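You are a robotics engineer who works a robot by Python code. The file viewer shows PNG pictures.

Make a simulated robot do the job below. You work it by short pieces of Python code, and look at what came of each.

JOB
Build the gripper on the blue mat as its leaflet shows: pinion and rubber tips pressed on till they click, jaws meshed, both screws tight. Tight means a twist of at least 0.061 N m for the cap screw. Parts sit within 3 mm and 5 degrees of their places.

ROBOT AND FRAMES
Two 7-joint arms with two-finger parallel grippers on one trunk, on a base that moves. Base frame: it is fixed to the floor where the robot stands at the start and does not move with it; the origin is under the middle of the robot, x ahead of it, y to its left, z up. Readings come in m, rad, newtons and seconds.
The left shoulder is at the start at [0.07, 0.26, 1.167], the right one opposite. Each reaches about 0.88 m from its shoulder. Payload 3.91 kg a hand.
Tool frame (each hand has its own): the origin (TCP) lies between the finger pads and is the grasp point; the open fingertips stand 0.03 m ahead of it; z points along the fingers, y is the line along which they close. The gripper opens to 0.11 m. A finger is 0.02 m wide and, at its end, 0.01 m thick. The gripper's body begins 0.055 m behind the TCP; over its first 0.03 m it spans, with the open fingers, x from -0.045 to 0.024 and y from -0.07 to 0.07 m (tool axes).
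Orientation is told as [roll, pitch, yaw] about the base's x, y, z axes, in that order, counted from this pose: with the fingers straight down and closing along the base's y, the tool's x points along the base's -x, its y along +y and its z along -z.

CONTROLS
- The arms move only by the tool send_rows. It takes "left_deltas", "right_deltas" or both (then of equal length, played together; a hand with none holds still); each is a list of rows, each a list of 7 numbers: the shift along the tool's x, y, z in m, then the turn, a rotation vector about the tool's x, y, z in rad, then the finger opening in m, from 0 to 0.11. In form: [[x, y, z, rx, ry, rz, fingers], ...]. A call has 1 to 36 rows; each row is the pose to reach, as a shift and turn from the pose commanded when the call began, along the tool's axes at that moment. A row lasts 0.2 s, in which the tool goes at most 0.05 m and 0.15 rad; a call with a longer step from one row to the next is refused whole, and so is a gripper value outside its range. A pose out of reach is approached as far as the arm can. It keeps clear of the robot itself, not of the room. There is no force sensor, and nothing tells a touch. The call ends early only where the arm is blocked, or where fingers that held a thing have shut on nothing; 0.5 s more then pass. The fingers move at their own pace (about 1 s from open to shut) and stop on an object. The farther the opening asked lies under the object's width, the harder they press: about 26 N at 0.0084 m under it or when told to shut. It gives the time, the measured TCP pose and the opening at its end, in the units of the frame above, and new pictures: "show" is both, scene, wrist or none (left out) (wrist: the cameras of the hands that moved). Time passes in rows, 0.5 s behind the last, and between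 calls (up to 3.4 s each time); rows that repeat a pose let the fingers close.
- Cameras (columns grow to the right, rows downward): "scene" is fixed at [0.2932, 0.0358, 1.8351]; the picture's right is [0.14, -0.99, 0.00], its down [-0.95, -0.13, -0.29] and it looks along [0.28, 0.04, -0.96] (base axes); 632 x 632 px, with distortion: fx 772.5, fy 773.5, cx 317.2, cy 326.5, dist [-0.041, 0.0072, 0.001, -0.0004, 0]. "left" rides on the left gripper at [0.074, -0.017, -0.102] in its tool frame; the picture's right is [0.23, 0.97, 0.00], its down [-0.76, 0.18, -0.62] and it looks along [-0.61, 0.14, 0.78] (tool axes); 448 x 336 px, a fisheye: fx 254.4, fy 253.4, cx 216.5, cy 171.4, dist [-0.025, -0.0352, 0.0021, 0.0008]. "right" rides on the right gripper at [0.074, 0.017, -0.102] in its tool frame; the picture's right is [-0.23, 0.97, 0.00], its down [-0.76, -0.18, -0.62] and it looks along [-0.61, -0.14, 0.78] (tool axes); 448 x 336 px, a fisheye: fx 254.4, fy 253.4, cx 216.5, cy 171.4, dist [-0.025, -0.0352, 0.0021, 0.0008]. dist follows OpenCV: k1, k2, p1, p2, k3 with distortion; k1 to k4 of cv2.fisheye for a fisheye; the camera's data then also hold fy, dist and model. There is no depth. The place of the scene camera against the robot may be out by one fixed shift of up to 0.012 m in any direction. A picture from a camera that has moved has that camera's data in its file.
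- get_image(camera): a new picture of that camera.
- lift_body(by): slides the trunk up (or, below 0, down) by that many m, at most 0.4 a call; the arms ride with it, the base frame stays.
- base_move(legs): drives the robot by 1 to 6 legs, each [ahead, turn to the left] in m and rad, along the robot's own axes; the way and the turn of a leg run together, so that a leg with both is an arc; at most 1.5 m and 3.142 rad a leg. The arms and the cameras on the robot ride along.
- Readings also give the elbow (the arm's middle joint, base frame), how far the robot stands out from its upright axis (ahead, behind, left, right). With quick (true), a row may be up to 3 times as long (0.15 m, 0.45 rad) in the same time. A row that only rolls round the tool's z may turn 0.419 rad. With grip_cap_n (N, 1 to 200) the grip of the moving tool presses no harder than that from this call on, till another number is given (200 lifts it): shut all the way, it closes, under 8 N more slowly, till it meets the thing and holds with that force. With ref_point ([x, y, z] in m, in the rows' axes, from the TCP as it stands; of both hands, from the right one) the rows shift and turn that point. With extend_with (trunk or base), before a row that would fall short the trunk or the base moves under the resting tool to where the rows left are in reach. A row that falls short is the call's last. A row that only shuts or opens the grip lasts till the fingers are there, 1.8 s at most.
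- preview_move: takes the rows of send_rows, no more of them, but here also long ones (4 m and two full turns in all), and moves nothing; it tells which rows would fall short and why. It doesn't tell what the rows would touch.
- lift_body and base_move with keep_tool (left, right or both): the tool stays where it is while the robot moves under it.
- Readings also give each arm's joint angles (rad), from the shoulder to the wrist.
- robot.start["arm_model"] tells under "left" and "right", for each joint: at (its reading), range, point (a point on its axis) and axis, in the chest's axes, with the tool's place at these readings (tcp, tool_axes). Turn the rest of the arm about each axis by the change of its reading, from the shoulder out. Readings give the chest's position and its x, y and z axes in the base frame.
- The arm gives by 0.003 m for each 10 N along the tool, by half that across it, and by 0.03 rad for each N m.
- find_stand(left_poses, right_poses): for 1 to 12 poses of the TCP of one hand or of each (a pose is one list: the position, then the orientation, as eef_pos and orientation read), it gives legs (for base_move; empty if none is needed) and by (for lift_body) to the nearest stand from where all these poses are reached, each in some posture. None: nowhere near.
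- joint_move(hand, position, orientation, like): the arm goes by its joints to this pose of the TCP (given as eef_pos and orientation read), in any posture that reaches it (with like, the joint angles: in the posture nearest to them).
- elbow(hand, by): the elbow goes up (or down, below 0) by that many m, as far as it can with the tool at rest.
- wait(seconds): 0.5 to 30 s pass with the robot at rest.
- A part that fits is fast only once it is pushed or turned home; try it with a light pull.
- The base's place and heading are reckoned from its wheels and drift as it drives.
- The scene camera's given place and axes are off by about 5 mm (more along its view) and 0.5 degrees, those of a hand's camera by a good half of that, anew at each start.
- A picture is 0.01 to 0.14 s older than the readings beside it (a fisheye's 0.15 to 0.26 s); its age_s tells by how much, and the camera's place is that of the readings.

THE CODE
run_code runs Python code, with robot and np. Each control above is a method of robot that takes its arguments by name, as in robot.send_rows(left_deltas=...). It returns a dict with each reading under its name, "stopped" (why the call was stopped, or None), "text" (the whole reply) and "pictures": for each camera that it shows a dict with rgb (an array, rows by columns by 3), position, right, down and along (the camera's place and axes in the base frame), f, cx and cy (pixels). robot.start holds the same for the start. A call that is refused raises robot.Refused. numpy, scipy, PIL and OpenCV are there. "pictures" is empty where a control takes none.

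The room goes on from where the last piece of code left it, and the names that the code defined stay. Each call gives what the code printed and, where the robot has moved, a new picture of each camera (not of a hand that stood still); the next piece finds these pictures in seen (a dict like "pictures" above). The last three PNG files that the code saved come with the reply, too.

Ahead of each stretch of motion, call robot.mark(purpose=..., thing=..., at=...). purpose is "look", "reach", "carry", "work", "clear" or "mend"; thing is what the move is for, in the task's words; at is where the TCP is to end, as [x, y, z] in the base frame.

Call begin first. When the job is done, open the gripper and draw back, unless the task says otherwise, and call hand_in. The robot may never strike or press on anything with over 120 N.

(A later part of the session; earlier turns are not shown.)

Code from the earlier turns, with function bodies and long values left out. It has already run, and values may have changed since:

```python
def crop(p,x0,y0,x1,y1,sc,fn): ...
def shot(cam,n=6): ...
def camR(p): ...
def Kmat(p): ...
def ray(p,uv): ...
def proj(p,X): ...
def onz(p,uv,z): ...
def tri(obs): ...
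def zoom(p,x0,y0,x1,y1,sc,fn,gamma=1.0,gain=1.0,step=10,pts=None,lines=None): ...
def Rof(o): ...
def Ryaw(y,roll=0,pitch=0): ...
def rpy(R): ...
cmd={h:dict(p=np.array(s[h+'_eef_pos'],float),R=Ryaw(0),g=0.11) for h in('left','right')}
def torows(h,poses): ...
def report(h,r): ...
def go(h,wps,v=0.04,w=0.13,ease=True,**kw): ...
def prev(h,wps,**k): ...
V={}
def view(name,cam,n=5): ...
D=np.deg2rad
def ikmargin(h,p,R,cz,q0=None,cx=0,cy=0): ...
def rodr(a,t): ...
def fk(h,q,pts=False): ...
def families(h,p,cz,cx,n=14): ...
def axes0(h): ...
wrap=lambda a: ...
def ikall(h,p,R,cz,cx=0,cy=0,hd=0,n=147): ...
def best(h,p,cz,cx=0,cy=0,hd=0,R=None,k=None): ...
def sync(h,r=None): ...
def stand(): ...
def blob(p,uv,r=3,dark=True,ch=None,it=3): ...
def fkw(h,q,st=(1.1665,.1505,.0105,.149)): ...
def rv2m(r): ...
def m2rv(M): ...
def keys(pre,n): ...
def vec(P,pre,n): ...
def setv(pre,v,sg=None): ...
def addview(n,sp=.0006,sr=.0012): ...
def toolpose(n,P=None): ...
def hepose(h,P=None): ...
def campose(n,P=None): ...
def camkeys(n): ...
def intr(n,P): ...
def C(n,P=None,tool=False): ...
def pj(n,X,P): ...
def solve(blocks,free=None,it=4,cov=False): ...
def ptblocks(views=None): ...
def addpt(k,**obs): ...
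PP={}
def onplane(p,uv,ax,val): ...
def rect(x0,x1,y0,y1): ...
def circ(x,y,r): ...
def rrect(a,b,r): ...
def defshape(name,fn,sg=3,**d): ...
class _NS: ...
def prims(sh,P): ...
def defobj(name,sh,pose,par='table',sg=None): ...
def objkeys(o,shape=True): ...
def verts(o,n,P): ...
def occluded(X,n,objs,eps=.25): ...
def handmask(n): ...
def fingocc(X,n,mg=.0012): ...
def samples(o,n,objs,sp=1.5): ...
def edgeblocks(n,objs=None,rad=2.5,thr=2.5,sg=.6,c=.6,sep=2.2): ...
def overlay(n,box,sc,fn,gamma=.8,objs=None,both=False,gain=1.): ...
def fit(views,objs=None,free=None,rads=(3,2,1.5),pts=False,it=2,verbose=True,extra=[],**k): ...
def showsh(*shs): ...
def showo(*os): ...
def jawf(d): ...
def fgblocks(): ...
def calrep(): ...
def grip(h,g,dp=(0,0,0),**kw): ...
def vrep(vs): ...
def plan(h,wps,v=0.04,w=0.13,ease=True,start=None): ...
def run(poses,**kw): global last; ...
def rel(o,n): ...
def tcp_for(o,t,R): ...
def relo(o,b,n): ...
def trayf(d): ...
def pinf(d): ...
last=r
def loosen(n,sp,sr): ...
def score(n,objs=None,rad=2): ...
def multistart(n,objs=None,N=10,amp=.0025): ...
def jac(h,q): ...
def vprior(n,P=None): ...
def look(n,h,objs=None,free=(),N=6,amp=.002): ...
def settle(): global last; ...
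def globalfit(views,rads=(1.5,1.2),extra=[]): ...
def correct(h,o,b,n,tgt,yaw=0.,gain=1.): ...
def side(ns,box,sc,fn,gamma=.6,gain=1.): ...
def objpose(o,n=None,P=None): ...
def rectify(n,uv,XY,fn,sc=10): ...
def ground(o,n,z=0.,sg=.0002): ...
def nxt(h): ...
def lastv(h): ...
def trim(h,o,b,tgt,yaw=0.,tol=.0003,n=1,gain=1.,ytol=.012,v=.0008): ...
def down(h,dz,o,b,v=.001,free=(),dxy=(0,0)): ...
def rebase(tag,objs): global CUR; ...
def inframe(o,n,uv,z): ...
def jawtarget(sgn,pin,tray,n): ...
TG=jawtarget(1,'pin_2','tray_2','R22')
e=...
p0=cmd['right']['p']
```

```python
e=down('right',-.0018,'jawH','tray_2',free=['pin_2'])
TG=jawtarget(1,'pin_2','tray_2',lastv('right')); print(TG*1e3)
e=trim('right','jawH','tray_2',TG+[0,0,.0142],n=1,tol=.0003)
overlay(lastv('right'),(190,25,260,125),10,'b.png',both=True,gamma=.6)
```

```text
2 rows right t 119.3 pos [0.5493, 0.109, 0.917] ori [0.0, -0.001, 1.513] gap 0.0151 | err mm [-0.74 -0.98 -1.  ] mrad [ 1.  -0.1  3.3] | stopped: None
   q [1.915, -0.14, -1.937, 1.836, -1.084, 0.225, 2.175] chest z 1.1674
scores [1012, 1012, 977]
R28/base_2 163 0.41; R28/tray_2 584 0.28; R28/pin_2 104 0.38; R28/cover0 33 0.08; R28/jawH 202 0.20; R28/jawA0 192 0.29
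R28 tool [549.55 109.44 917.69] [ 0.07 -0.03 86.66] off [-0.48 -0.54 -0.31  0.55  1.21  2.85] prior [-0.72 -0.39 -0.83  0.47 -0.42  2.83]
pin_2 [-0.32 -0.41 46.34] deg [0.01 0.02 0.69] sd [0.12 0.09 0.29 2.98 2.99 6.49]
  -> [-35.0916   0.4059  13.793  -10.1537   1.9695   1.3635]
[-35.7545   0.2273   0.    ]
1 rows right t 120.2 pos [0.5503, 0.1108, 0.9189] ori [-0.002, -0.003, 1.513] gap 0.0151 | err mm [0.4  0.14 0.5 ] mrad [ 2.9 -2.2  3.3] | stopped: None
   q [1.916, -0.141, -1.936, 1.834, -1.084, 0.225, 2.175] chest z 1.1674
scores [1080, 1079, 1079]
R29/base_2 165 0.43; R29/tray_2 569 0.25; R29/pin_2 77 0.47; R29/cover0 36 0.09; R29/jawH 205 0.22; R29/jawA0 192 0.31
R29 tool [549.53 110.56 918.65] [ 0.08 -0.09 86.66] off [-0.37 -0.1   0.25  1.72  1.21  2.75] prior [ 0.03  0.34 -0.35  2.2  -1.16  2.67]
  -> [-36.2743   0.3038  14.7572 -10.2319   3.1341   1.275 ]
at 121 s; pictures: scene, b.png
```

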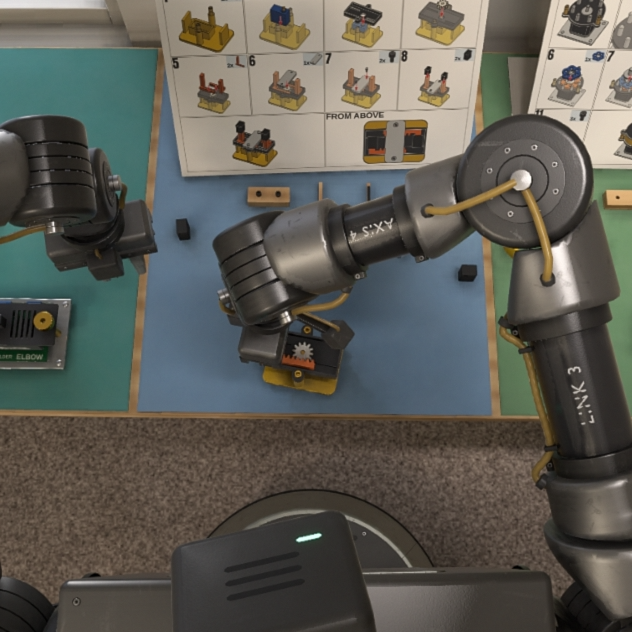

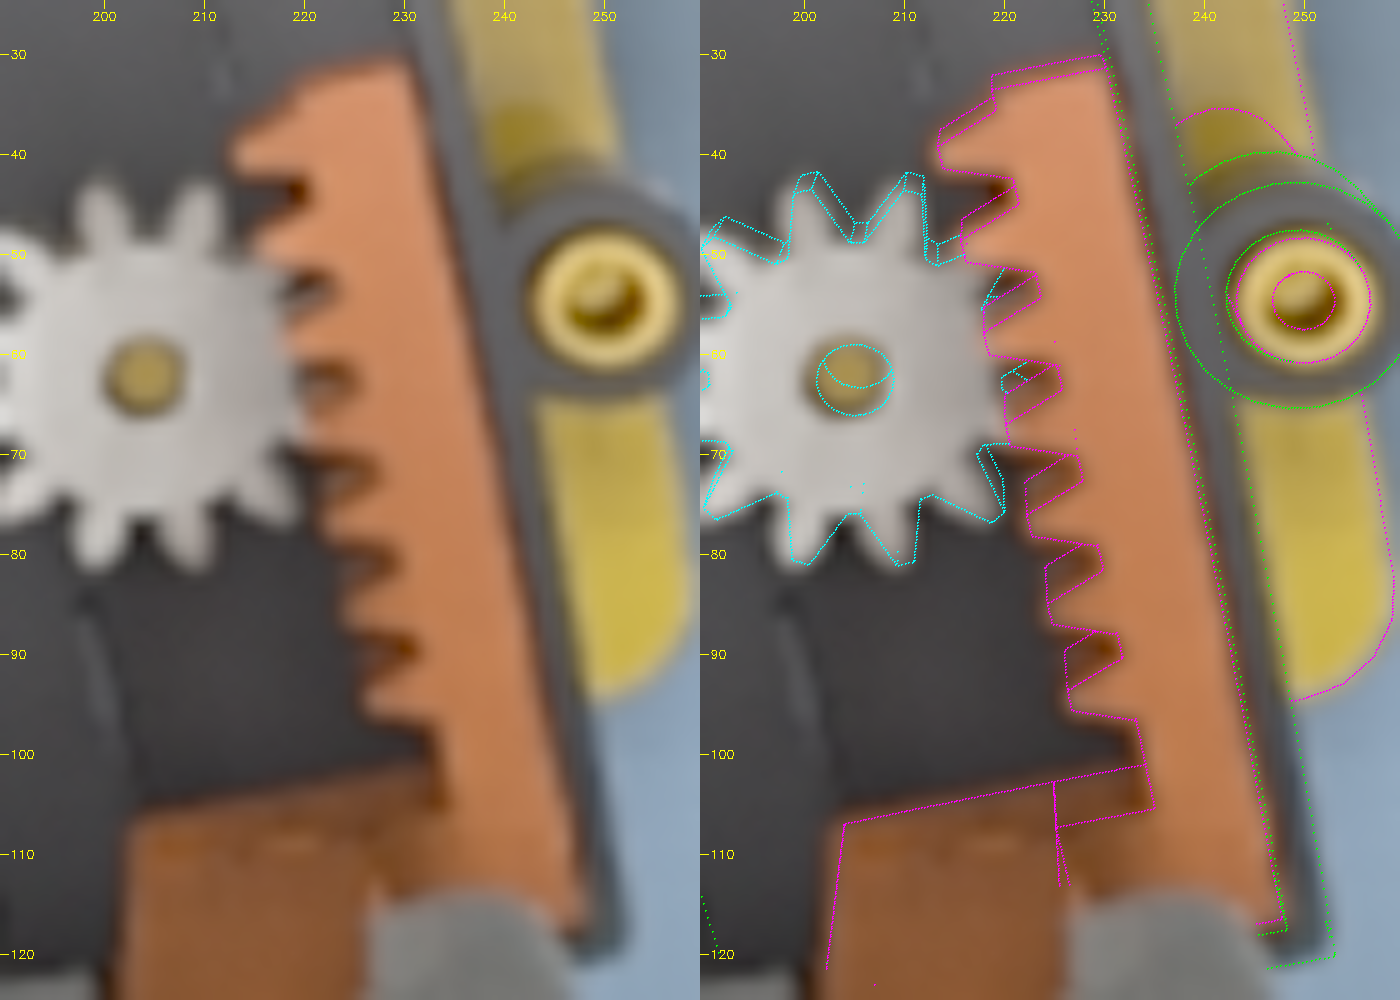

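```python
PP['o:pin_2:1']=.0002
e=down('right',.0027,'jawH','tray_2',v=.0008,free=['pin_2'])
overlay(lastv('right'),(190,25,260,125),10,'b.png',both=True,gamma=.6)
```

```text
4 rows right t 121.9 pos [0.5494, 0.1117, 0.9158] ori [-0.002, -0.001, 1.513] gap 0.0151 | err mm [-0.5   1.04  0.1 ] mrad [ 0.9 -2.1  3.3] | stopped: None
   q [1.92, -0.148, -1.951, 1.831, -1.066, 0.227, 2.178] chest z 1.1682
scores [972, 971, 969]
R30/base_2 175 0.36; R30/tray_2 510 0.26; R30/pin_2 120 0.26; R30/cover0 29 0.12; R30/jawH 208 0.23; R30/jawA0 197 0.35
R30 tool [549.31 111.25 915.91] [ 0.06 -0.04 86.68] off [-0.59  0.59  0.21  0.72  1.    3.15] prior [-0.24  1.36 -0.09  1.29 -0.23  2.57]
pin_2 [-0.73  0.82 46.36] deg [0.   0.02 0.07] sd [0.11 0.08 0.29 2.98 2.99 5.45]
  -> [-36.896    0.0525  12.0183  -9.9555   2.1536   1.6684]
at 122 s; pictures: scene, b.png
```

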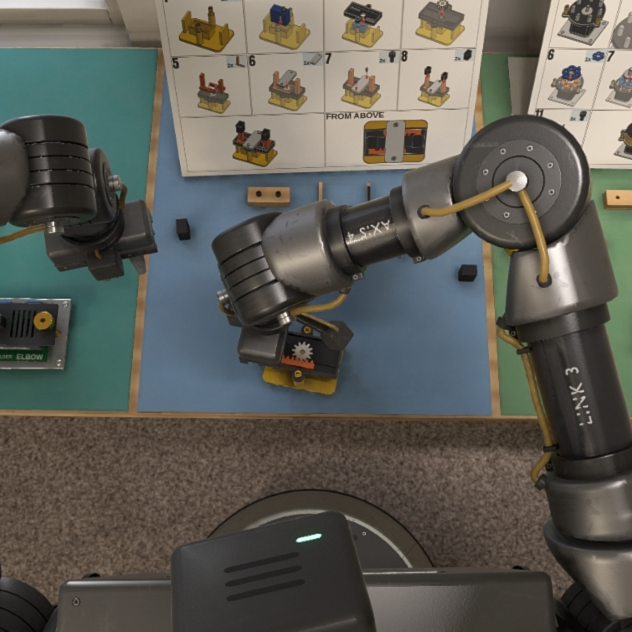

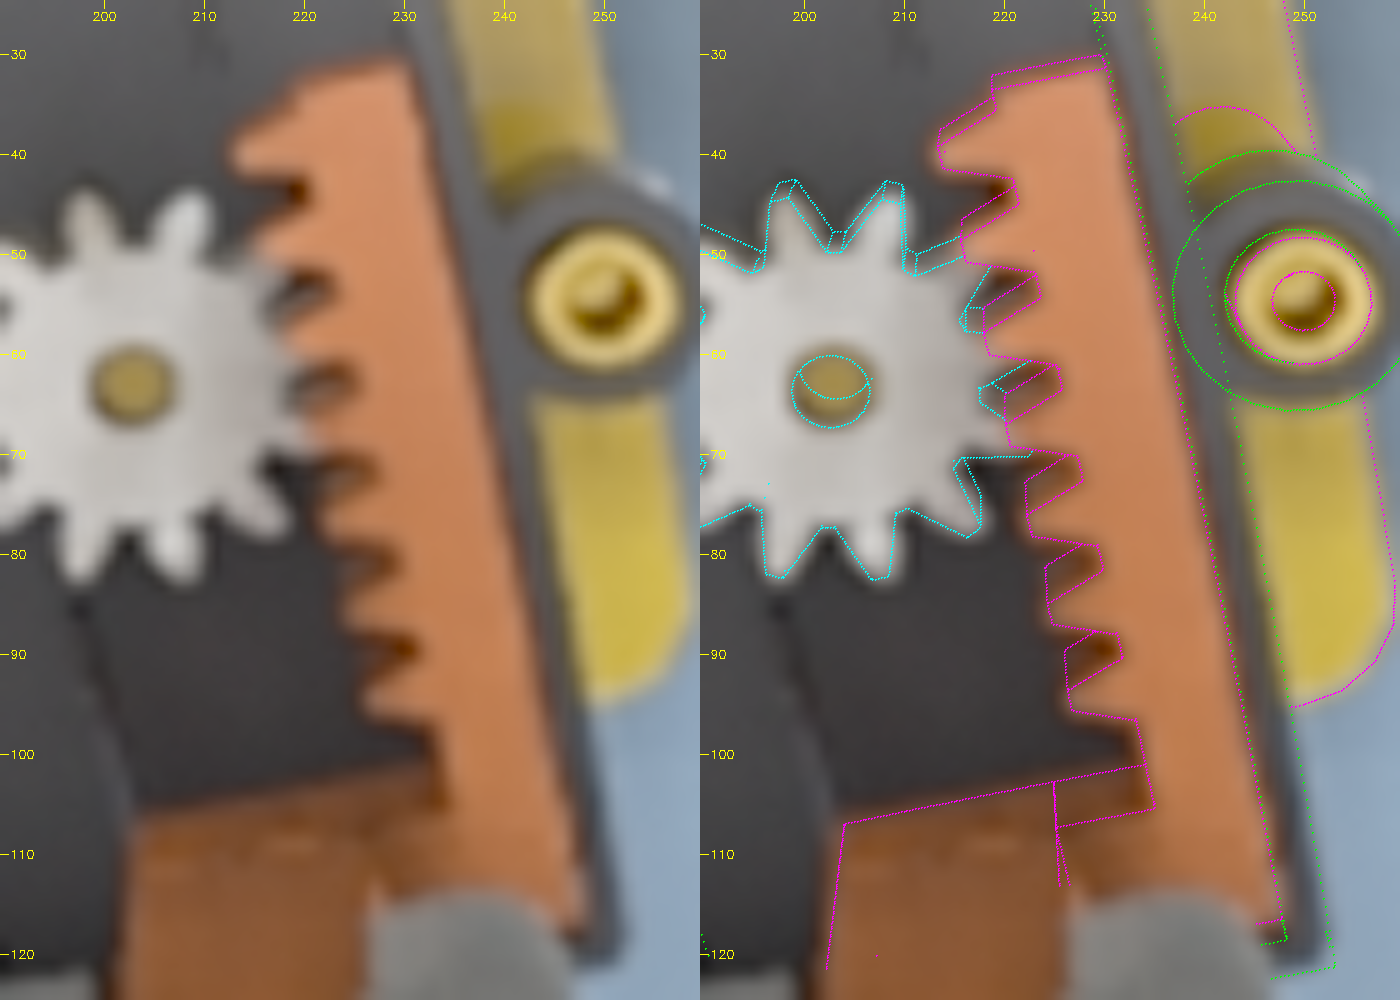

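```python
e=down('right',.0045,'jawH','tray_2',v=.0015,free=['pin_2'],dxy=(-.0002,-.0007))
if e[2]<.009: e=down('right',.0037,'jawH','tray_2',v=.0015,free=['pin_2'])
overlay(lastv('right'),(180,25,270,135),7.5,'b.png',both=True,gamma=.6)
```

```text
4 rows right t 123.4 pos [0.549, 0.1104, 0.9107] ori [-0.002, -0.003, 1.513] gap 0.0151 | err mm [-0.7   0.44 -0.5 ] mrad [ 2.9 -2.2  3.3] | stopped: None
   q [1.909, -0.148, -1.957, 1.833, -1.063, 0.213, 2.178] chest z 1.1682
scores [1030, 1030, 1030]
R31/base_2 163 0.23; R31/tray_2 555 0.28; R31/pin_2 141 0.35; R31/cover0 27 0.13; R31/jawH 207 0.26; R31/jawA0 197 0.27
R31 tool [549.19 110.41 911.17] [ 0.04 -0.12 86.69] off [-0.51  0.46 -0.03  2.06  0.6   3.28] prior [-0.57  0.62 -0.53  2.29 -0.68  3.34]
pin_2 [-0.61  0.64 46.4 ] deg [ 0.01  0.01 -0.17] sd [0.11 0.08 0.29 2.97 2.98 5.15]
  -> [-36.1412  -0.0046   7.2729  -9.6484   3.5073   1.8078]
3 rows right t 124.6 pos [0.55, 0.1101, 0.9089] ori [-0.002, -0.003, 1.513] gap 0.0151 | err mm [0.3  0.14 1.4 ] mrad [ 2.9 -2.2  3.3] | stopped: None
   q [1.904, -0.148, -1.96, 1.829, -1.063, 0.211, 2.175] chest z 1.1682
scores [973, 973, 968]
R32/base_2 150 0.33; R32/tray_2 583 0.31; R32/pin_2 153 0.34; R32/cover0 25 0.15; R32/jawH 207 0.24; R32/jawA0 196 0.27
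R32 tool [549.5  110.61 908.97] [ 0.04 -0.14 86.71] off [-0.2   0.66  1.47  2.53  0.63  3.59] prior [ 0.57  0.4   1.39  2.64 -1.31  2.44]
pin_2 [-0.61  0.47 46.43] deg [-0.    0.03  0.17] sd [0.1  0.07 0.28 2.98 2.98 4.8 ]
  -> [-36.3943   0.2886   5.0744  -9.7095   3.9782   2.1182]
at 125 s; pictures: scene, right, b.png
```

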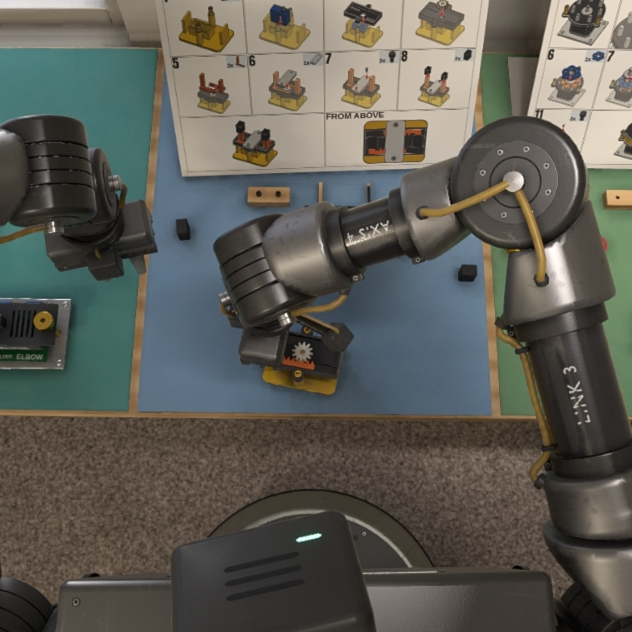

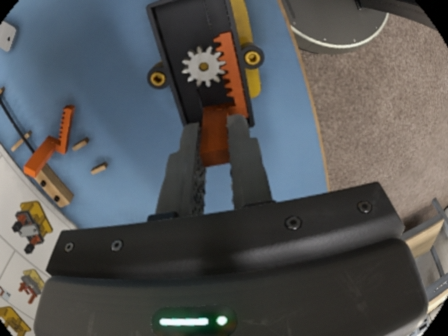

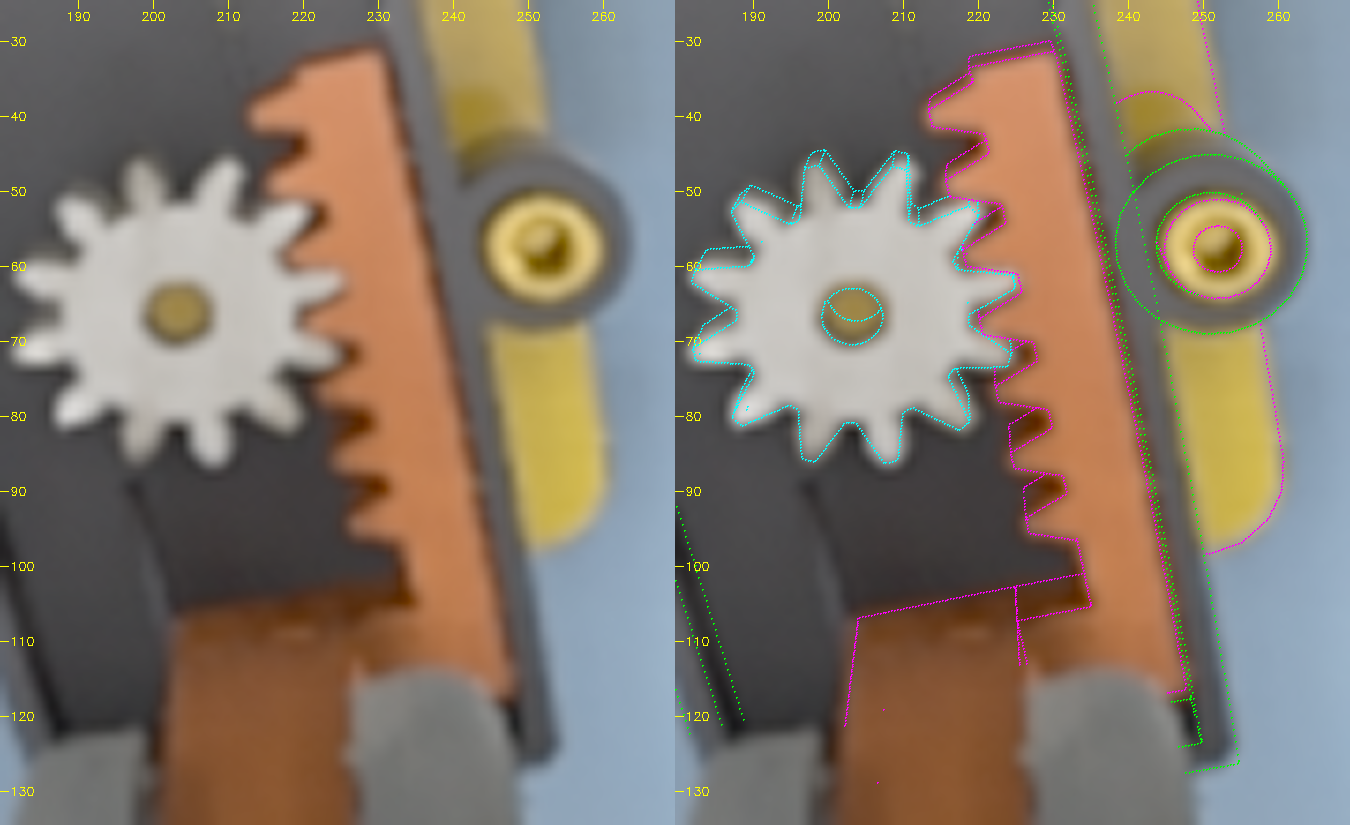

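```python
e=relo('jawH','tray_2',lastv('right'))
robot.mark(purpose='clear',thing='first jaw',at=[0.55,0.11,0.95])
grip('right',.034,(0,0,.001))
go('right',[(cmd['right']['p']+[0,0,.04],None,None)],v=.03); settle()
defobj('jawP_2','jaw',[e[0],e[1],.00425,0,0,0],'tray_2',[.002,.001,.002,.005,.005,.02]); CUR=['base_2','tray_2','pin_2','cover0','jawP_2','jawA0']
look(nxt('right'),'right',free=['jawP_2','pin_2']); overlay(lastv('right'),(150,5,290,175),5,'b.png',both=True,gamma=.6)
```

```text
2 rows right t 125.8 pos [0.5506, 0.1132, 0.9092] ori [-0.002, -0.001, 1.513] gap 0.034 | err mm [0.9  3.24 0.7 ] mrad [ 0.9 -2.1  3.3] | stopped: None
   q [1.904, -0.152, -1.96, 1.824, -1.063, 0.211, 2.175] chest z 1.1682
5 rows right t 127.0 pos [0.5507, 0.1103, 0.95] ori [-0.002, -0.003, 1.513] gap 0.034 | err mm [1.   0.34 1.5 ] mrad [ 2.9 -2.2  3.3] | stopped: None
   q [1.976, -0.126, -1.897, 1.843, -1.098, 0.288, 2.178] chest z 1.1682
scores [798, 796, 540, 540, 539, 426]
R33/base_2 156 0.32; R33/tray_2 441 0.29; R33/pin_2 87 0.31; R33/cover0 50 0.06; R33/jawP_2 201 0.21; R33/jawA0 121 0.26
R33 tool [550.27 110.69 949.48] [ 0.08 -0.07 86.66] off [0.57 0.73 0.98 1.33 1.36 2.85] prior [ 1.1   1.12  0.54  3.06 -1.63  2.58]
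jawP_2 [-36.72   0.38   4.09] deg [0.04 0.04 0.09] sd [0.22 0.11 0.66 3.04 3.35 2.98]
pin_2 [-0.68  0.55 46.33] deg [-0.    0.01  0.31] sd [0.13 0.1  0.29 2.99 2.99 8.1 ]
at 128 s; pictures: scene, right, b.png
```

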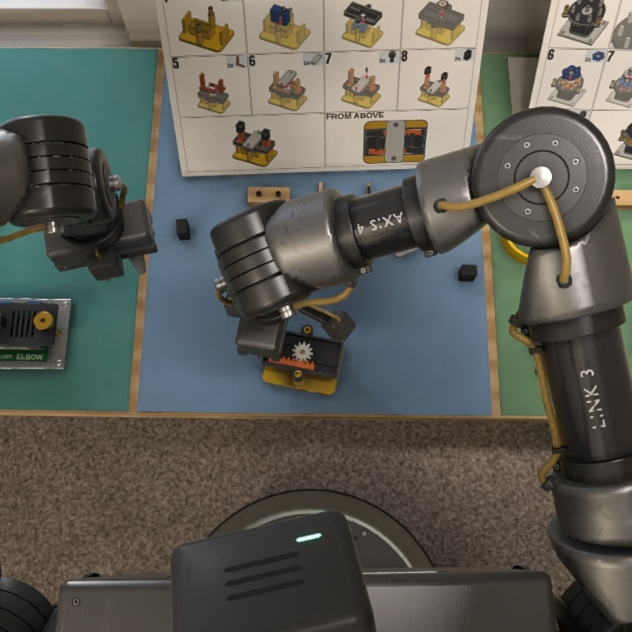

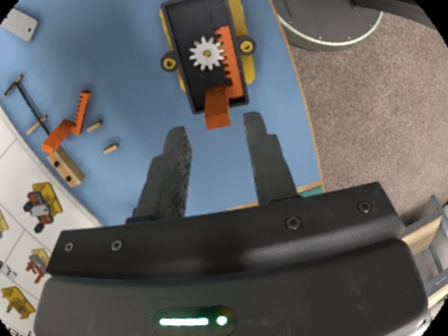

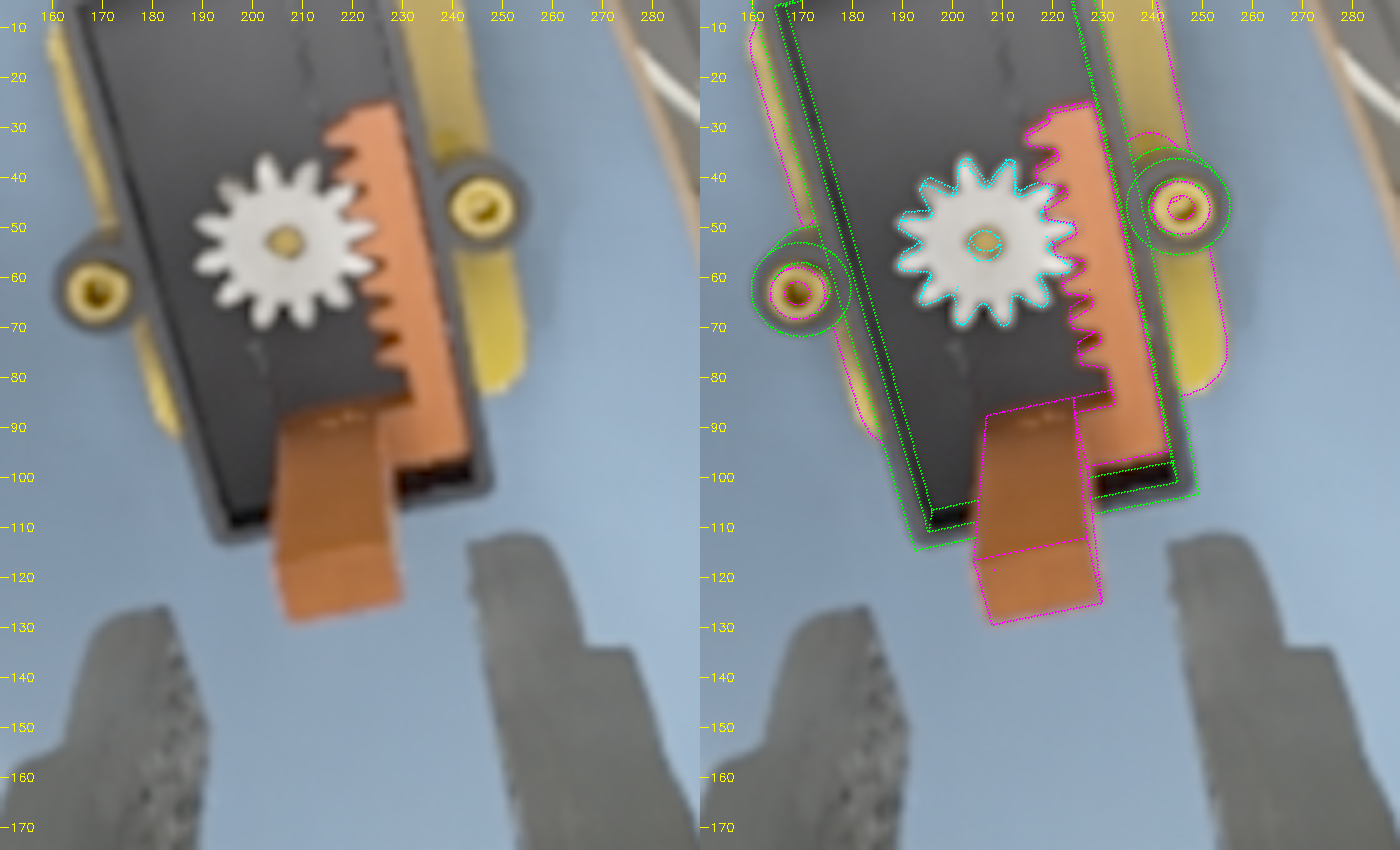

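```python
t,R=objpose('jawA0'); yA=PP['o:jawA0:5']+np.pi
robot.mark(purpose='reach',thing='second jaw',at=[float(t[0]),float(t[1]),0.862])
wp=[([0.60,0.108,0.955],None,None),([t[0]-.012,t[1],0.91],Ryaw(yA),None),([t[0],t[1],0.895],None,None),([t[0],t[1],0.862],None,None)]
prev('right',wp+[([t[0]-.02,t[1],0.90],Ryaw(D(90)),None),([0.71,0.10,0.90],Ryaw(D(180)),None),([0.56,0.04,0.94],Ryaw(D(266.5)),None)])
go('right',wp,v=.03); settle()
look(nxt('right'),'right'); print(rel('jawA0',lastv('right'))*1e3); overlay(lastv('right'),(60,0,400,215),4,'a.png')
```

```text
21 right hand would fall short: row 21 (row 21: joint 5, 7 at its end (1 is at the shoulder); short by 0.003 m and 2.234 rad; another posture of the arm reaches the last pose; with extend_with the robot looks for a place from which the rows are in reach)
13 rows right t 130.3 pos [0.7399, 0.1036, 0.8622] ori [0.002, -0.002, 0.804] gap 0.034 | err mm [-1.37 -0.07  0.2 ] mrad [2.8 0.  3.7] | stopped: None
   q [1.716, -0.192, -2.154, 1.012, -1.105, 0.436, 2.183] chest z 1.1675
scores [445, 445, 445, 230, 216, 183]
R34/cover0 125 0.26; R34/jawA0 287 0.25
R34 tool [740.43 104.62 861.93] [-0.09 -0.16 46.  ] off [-0.84  0.95 -0.07  0.94 -3.11  2.63] prior [-1.04  0.86  0.56  3.46 -0.54  3.64]
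[  -0.2748   -1.1621  -61.6167    1.5804    2.8451 3138.9635]
at 131 s; pictures: scene, right, a.png
```

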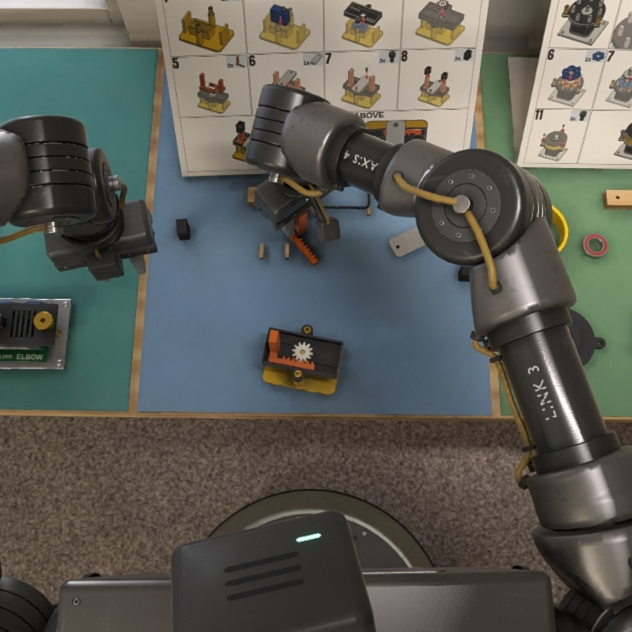

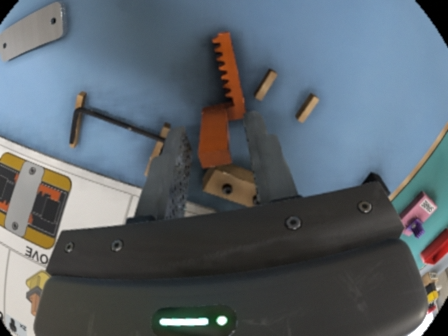

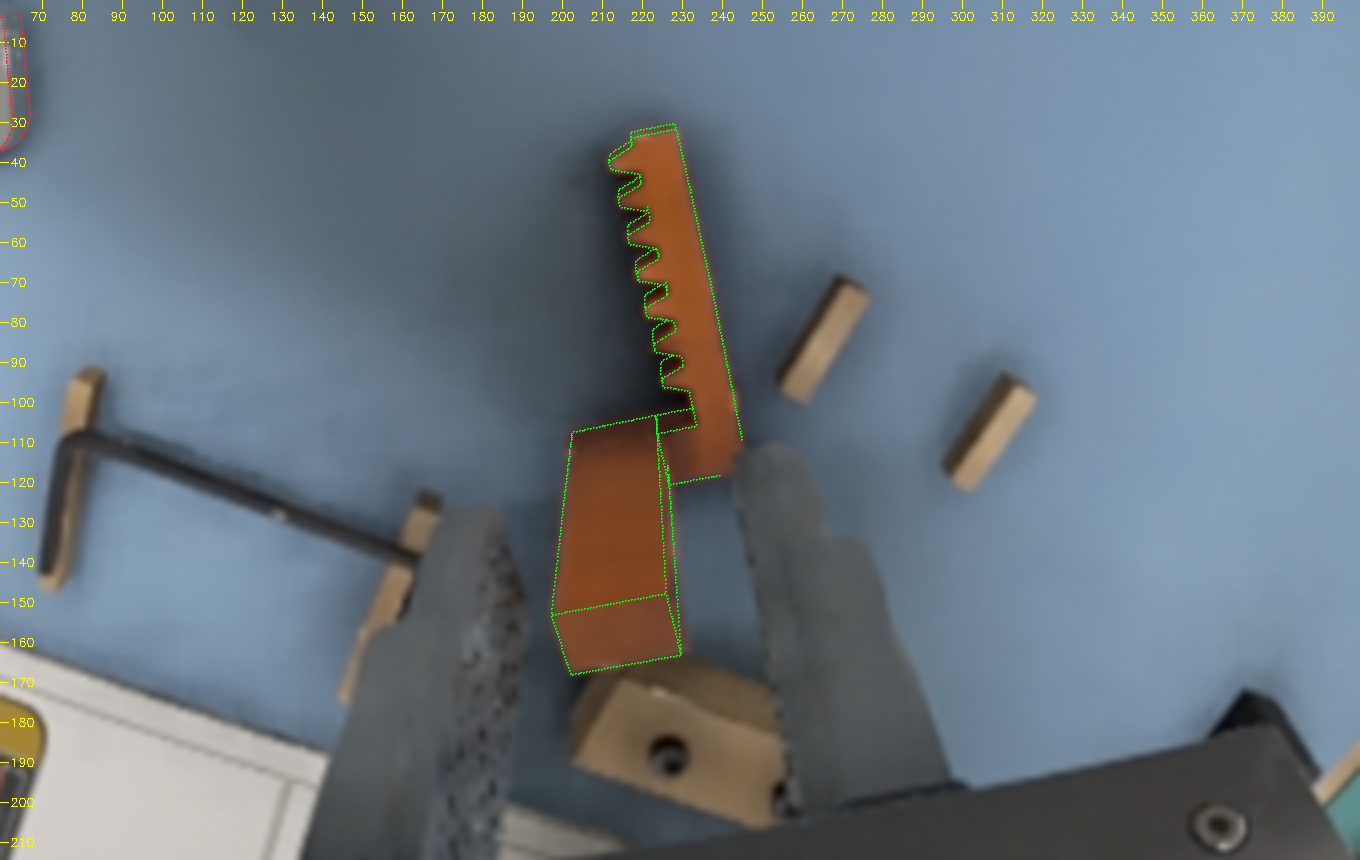

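```python
def torows(h,poses):
    c=cmd[h]; out=[]; pv=np.zeros(3)
    for p,R,g in poses:
        r=m2rv(c['R'].T@R); a=np.linalg.norm(r)
        if a>1e-6: r=min([r/a*(a+2*np.pi*k) for k in(-2,-1,0,1)],key=lambda z:np.linalg.norm(z-pv))
        pv=r; out.append([float(x) for x in np.r_[c['R'].T@(p-c['p']),r,np.clip(g,0,.11)]])
    return out
S8=view('S8','scene'); S8['objs']=['base_2','tray_2','pin_2','jawP_2']
x=rel('jawA0',lastv('right')); grip('right',0.0,cmd['right']['R'][:,1]*-.001); settle(); x[1]=0; x[3]=0
defobj('jawH2','jaw',x,'right',[.002,.001,.001,.004,.003,.02]); CUR=['base_2','tray_2','pin_2','cover0','jawP_2','jawH2']
look(nxt('right'),'right',free=['jawH2'],N=3); ground('jawH2',lastv('right'),sg=.00005)
assert last['right_finger_gap']>.012
t,R=objpose('base_2'); P2=t+R@[.035,-.0003,.0458+.062]
robot.mark(purpose='carry',thing='second jaw',at=[float(v) for v in P2])
p0=cmd['right']['p']
go('right',[(p0+[0,0,.025],None,None),([0.72,0.10,0.90],Ryaw(D(85)),None),([0.70,0.09,0.905],Ryaw(D(175)),None)],v=.025,w=.14); settle()
look(nxt('right'),'right',free=['jawH2']); zoom(V[lastv('right')],0,0,448,230,3,'a.png',gamma=.8,step=20)
```

```text
2 rows right t 131.5 pos [0.7424, 0.1039, 0.8604] ori [0.002, -0.002, 0.805] gap 0.015 | err mm [ 0.42  0.93 -1.6 ] mrad [2.8 0.  4.7] | stopped: None
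   q [1.716, -0.195, -2.157, 1.004, -1.103, 0.442, 2.178] chest z 1.1675
scores [150, 150, 150]
R35/cover0 119 0.14; R35/jawH2 226 0.29
R35 tool [741.28 104.96 862.61] [ 0.08 -0.11 46.07] off [-0.71  1.99  0.61  2.36 -0.43  3.8 ] prior [ 0.44  1.88 -0.33  2.64 -0.88  4.02]
jawH2 [ -1.42  -0.29 -61.3 ] deg [ -0.06   0.37 179.95] sd [0.13 0.08 0.34 3.87 2.4  2.3 ]
ground dz -0.9904062105883238
jawH2 [ -1.12  -0.3  -62.29] deg [ -0.06   0.35 179.94] sd [0.07 0.08 0.05 3.85 2.16 2.29]
21 rows right t 136.5 pos [0.6995, 0.0893, 0.9042] ori [0.0, -0.001, 3.053] gap 0.0152 | err mm [-0.5 -0.7 -0.8] mrad [ 0.1  1.  -1.3] | stopped: None
   q [1.895, -0.12, -2.19, 1.368, -0.976, 0.442, 0.19] chest z 1.1673
scores [203, 203, 201, 201, 201, 201]
R36/base_2 73 0.34; R36/cover0 90 0.12; R36/jawH2 214 0.32
R36 tool [700.12  90.36 904.79] [  0.03   0.01 174.87] off [ 0.12  0.36 -0.21 -0.49 -0.1  -2.32] prior [-0.33 -0.11 -0.19  0.07  0.59 -2.91]
jawH2 [ -1.1   -0.38 -62.3 ] deg [ -0.05   0.09 179.85] sd [0.07 0.09 0.05 3.86 2.11 2.5 ]
at 137 s; pictures: scene, right, a.png
```

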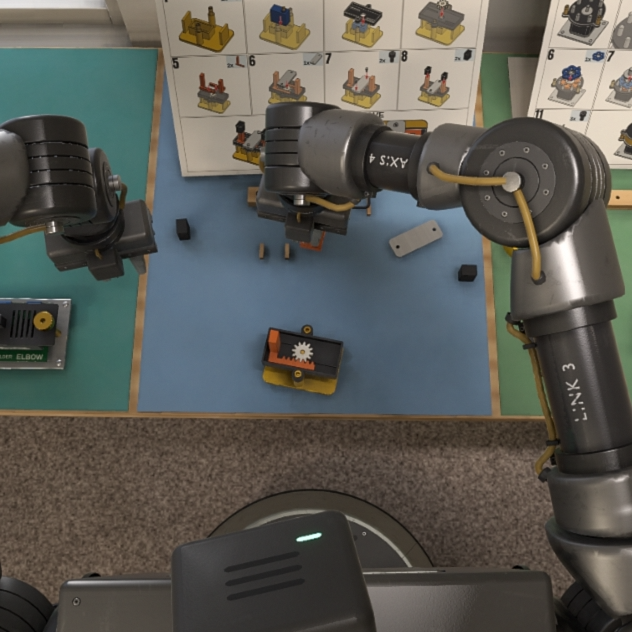

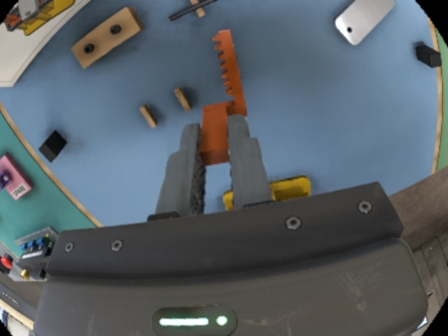

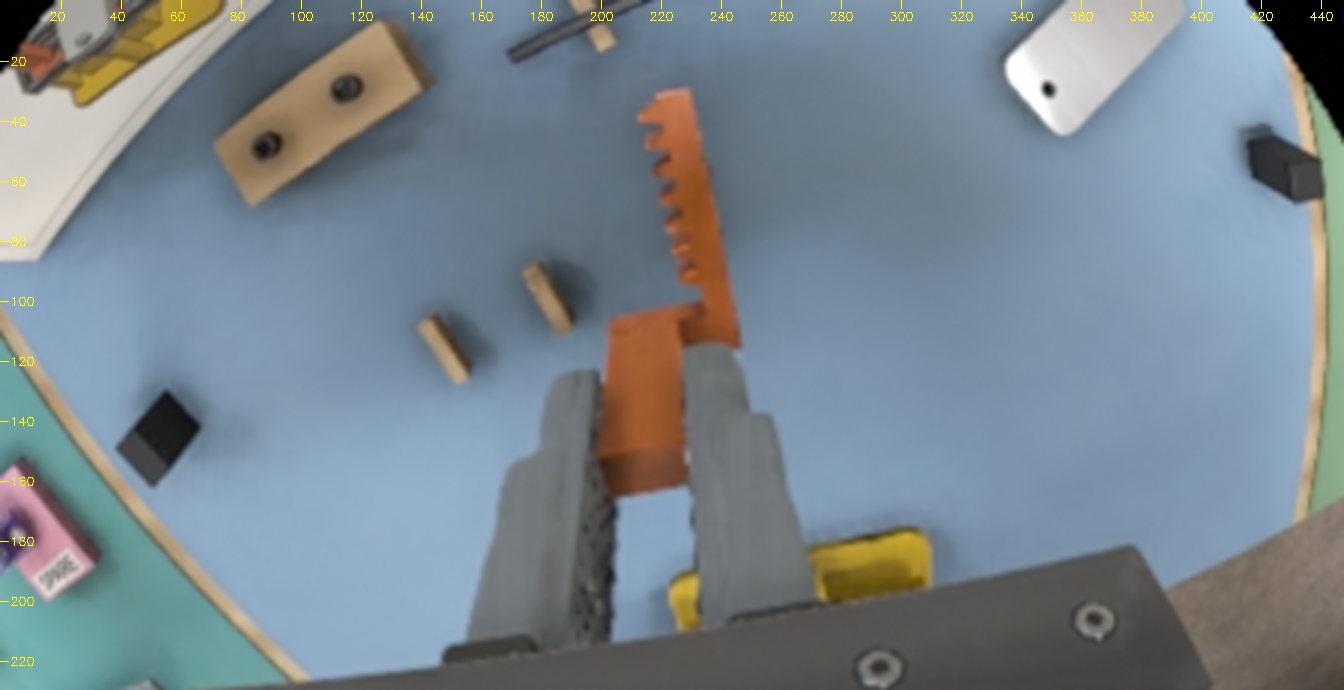

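```python
go('right',[([0.615,0.042,0.94],Ryaw(D(260)),None),([P2[0]+.006,P2[1],.94],Ryaw(D(266.5)),None),([P2[0],P2[1],.932],None,None),([P2[0],P2[1],.922],None,None)],v=.025,w=.14); settle()
look(nxt('right'),'right',free=['jawH2','pin_2']); TG=jawtarget(-1,'pin_2','tray_2',lastv('right')); print(TG*1e3,relo('jawH2','tray_2',lastv('right'))*1e3); overlay(lastv('right'),(150,0,290,175),5,'b.png',both=True,gamma=.6)
```

```text
18 rows right t 140.9 pos [0.5454, 0.0421, 0.9205] ori [0.002, 0.002, -1.635] gap 0.0152 | err mm [ 0.88  3.09 -1.5 ] mrad [ 1.9 -2.1 -3.1] | stopped: None
   q [2.094, -0.065, -2.168, 2.077, -0.789, 0.188, -0.874] chest z 1.1678
scores [901, 900, 898, 858, 642, 417]
R37/base_2 150 0.62; R37/tray_2 445 0.34; R37/pin_2 112 0.37; R37/cover0 122 0.14; R37/jawP_2 197 0.20; R37/jawH2 204 0.32
R37 tool [545.43  41.59 920.85] [ -0.09   0.02 -93.54] off [ 0.91  2.58 -1.15  0.39  1.49 -0.66] prior [ 1.1   2.29 -1.56  0.26 -1.44 -1.34]
jawH2 [ -1.32  -0.16 -62.3 ] deg [  0.04   0.22 179.84] sd [0.08 0.08 0.05 3.91 2.1  2.52]
pin_2 [ 0.03  0.41 46.3 ] deg [ 0.02 -0.   -0.9 ] sd [0.12 0.09 0.29 2.99 2.98 6.86]
[36.2764 -0.2273  0.    ] [  31.2791    0.2096   16.7586   -2.8402    5.3719 3139.7489]
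at 141 s; pictures: scene, right, b.png
```

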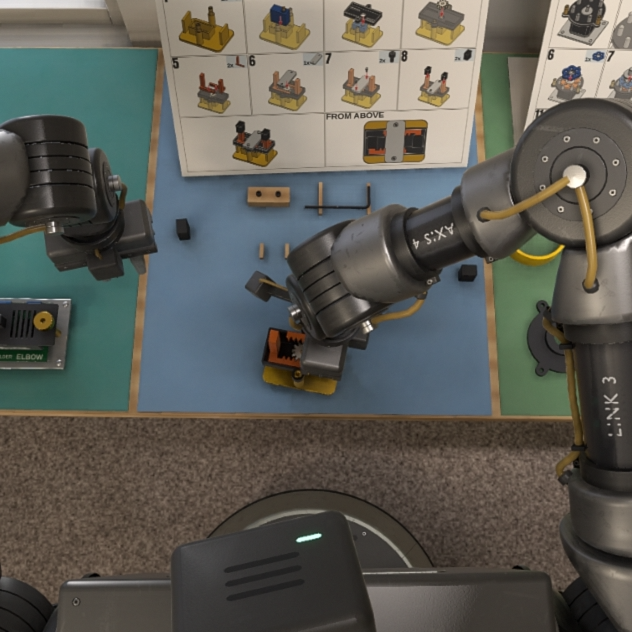

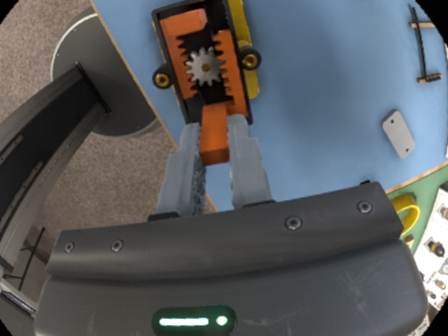

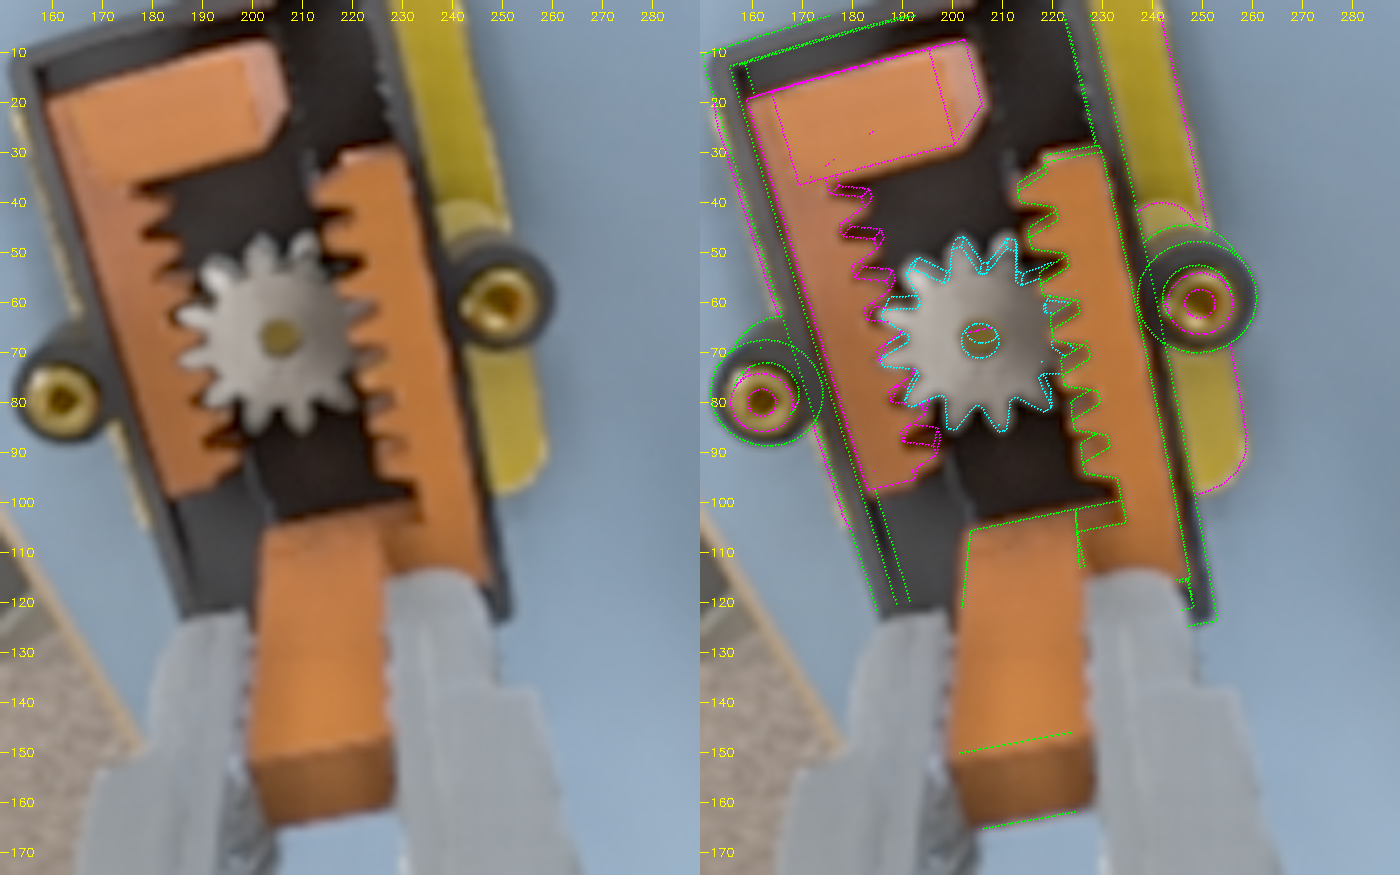

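```python
m=rebase(3,['base_2','tray_2','pin_2','jawP_2'])
for n in('S8','R33','R37'): V[n]['objs']=[m.get(o,o) for o in V[n]['objs']]
fit(['S8','R33','R37'],free=lambda k:k.startswith('v:') or '_3:' in k or 'jawH2' in k,rads=(2,1.5,1.2,1.2)); showo(*m.values())
PP['s:jaw:t0']=.0141-.0002
TG=jawtarget(-1,'pin_3','tray_3','R37')+[.0002,.0001,0]; print(TG*1e3,relo('pin_3','tray_3','R37')*1e3,relo('jawH2','tray_3','R37')*1e3)
e=trim('right','jawH2','tray_3',TG+[0,0,.0152],yaw=np.pi,v=.0012,ytol=.008)
overlay(lastv('right'),(170,15,270,130),7,'b.png',both=True,gamma=.6)
```

```text
S8/base_3 171 0.39; S8/tray_3 306 0.18; S8/pin_3 56 0.17; S8/jawP_3 110 0.20; R33/base_3 147 0.34; R33/tray_3 446 0.24; R33/pin_3 85 0.31; R33/cover0 50 0.08; R33/jawP_3 198 0.21; R33/jawA0 123 0.27; R37/base_3 157 0.46; R37/tray_3 444 0.28; R37/pin_3 116 0.44; R37/cover0 118 0.15; R37/jawP_3 164 0.19; R37/jawH2 194 0.28
base_3 [547.22  74.1    0.  ] deg [  0.     0.   -93.42] sd [0.07 0.08 0.   0.   0.   1.61]
tray_3 [-0.01 -0.25 41.39] deg [ 0.12 -0.03 -0.44] sd [0.07 0.05 0.15 1.72 1.65 1.71]
pin_3 [-0.17  0.08 46.8 ] deg [ 0.01  0.01 -0.1 ] sd [0.09 0.08 0.21 2.97 2.97 5.32]
jawP_3 [-36.44   0.32   4.77] deg [ 0.17 -0.26  0.41] sd [0.08 0.08 0.2  2.4  2.28 2.1 ]
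[35.853  -0.1273  0.    ] [-0.164   0.3359  5.4101 -1.9027  0.6992  5.9032] [   31.2803     0.4275    16.8342    -2.2636     5.1575 -3138.5989]
5 rows right t 142.5 pos [0.5431, 0.0352, 0.9205] ori [0.002, 0.002, -1.633] gap 0.0152 | err mm [-0.56  0.72  0.13] mrad [ 1.9 -2.1 -1.1] | stopped: None
   q [2.096, -0.054, -2.169, 2.096, -0.789, 0.18, -0.873] chest z 1.1678
scores [901, 901, 900]
R38/base_3 161 0.58; R38/tray_3 498 0.35; R38/pin_3 92 0.47; R38/cover0 91 0.11; R38/jawP_3 178 0.40; R38/jawH2 197 0.30
R38 tool [544.09  36.75 921.51] [ -0.14  -0.09 -93.53] off [ 0.43  2.27  1.15 -1.38  2.51 -0.45] prior [-0.26  1.07 -0.31  0.22 -0.59 -0.76]
  -> [   36.2855    -0.584     17.4953    -3.8898     2.3104 -3137.9848]
at 143 s; pictures: scene, right, b.png
```

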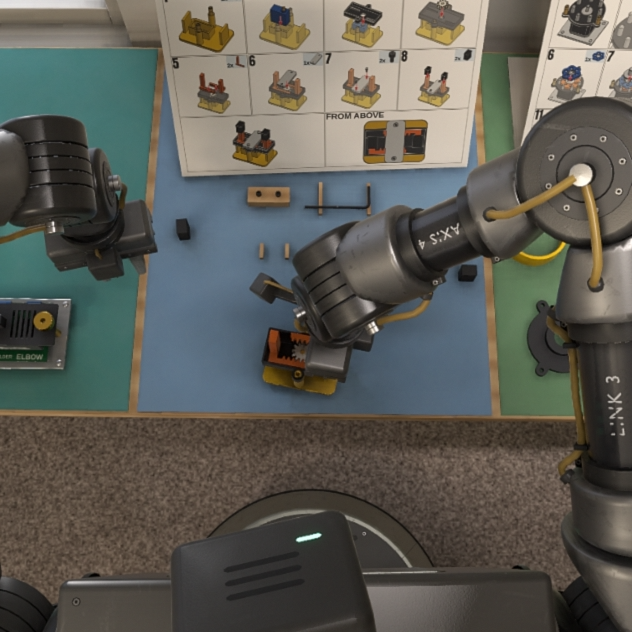

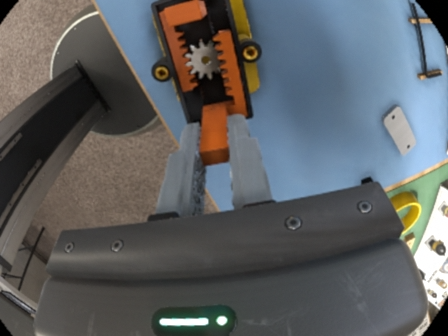

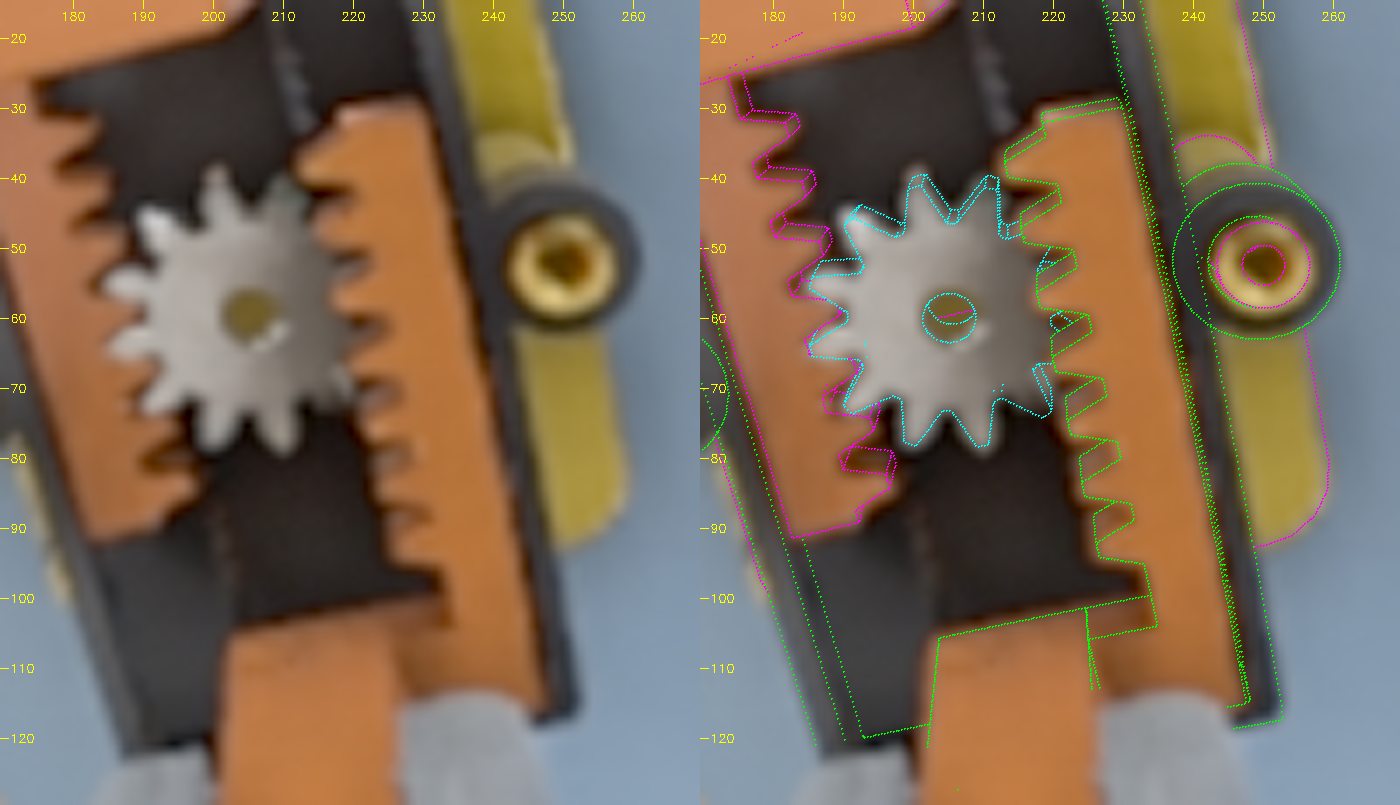

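```python
TG[0]=.036
e=down('right',.0015,'jawH2','tray_3',v=.0008,dxy=(.0005,.0002))
if np.hypot(*(e[:2]-TG[:2]))<.0005: e=down('right',.003,'jawH2','tray_3',v=.0008)
overlay(lastv('right'),(170,15,270,130),7,'b.png',both=True,gamma=.6)
```

```text
2 rows right t 143.8 pos [0.5435, 0.0366, 0.919] ori [0.0, 0.002, -1.635] gap 0.0152 | err mm [-0.66  1.92  0.13] mrad [ 2.  -0.1 -3.1] | stopped: None
   q [2.093, -0.056, -2.171, 2.093, -0.789, 0.176, -0.874] chest z 1.1678
scores [932, 930, 930]
R39/base_3 149 0.56; R39/tray_3 492 0.32; R39/pin_3 97 0.47; R39/cover0 89 0.08; R39/jawP_3 161 0.21; R39/jawH2 190 0.29
R39 tool [544.14  36.66 919.51] [ -0.08   0.08 -93.55] off [-0.02  1.98  0.65  1.44  1.39 -0.9 ] prior [-0.44  1.53 -0.62  1.12 -1.54 -1.7 ]
  -> [   36.1894    -0.4769    15.4979    -2.9653     5.1991 -3138.4319]
4 rows right t 145.3 pos [0.5447, 0.035, 0.9174] ori [0.003, 0.005, -1.633] gap 0.0152 | err mm [0.54 0.32 1.53] mrad [ 4.8 -3.3 -1.1] | stopped: None
   q [2.089, -0.051, -2.175, 2.098, -0.789, 0.164, -0.876] chest z 1.1679
scores [921, 919, 918]
R40/base_3 155 0.47; R40/tray_3 386 0.23; R40/pin_3 103 0.41; R40/cover0 89 0.12; R40/jawP_3 184 0.34; R40/jawH2 194 0.29
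R40 tool [544.98  35.58 917.83] [  0.04   0.1  -93.62] off [ 0.82  0.89  1.97  1.72 -0.87 -2.08] prior [ 0.31 -0.49  0.74  3.3  -3.5  -2.57]
  -> [   37.1917     0.5716    13.8176    -0.7178     5.6302 -3139.6191]
at 146 s; pictures: scene, right, b.png
```

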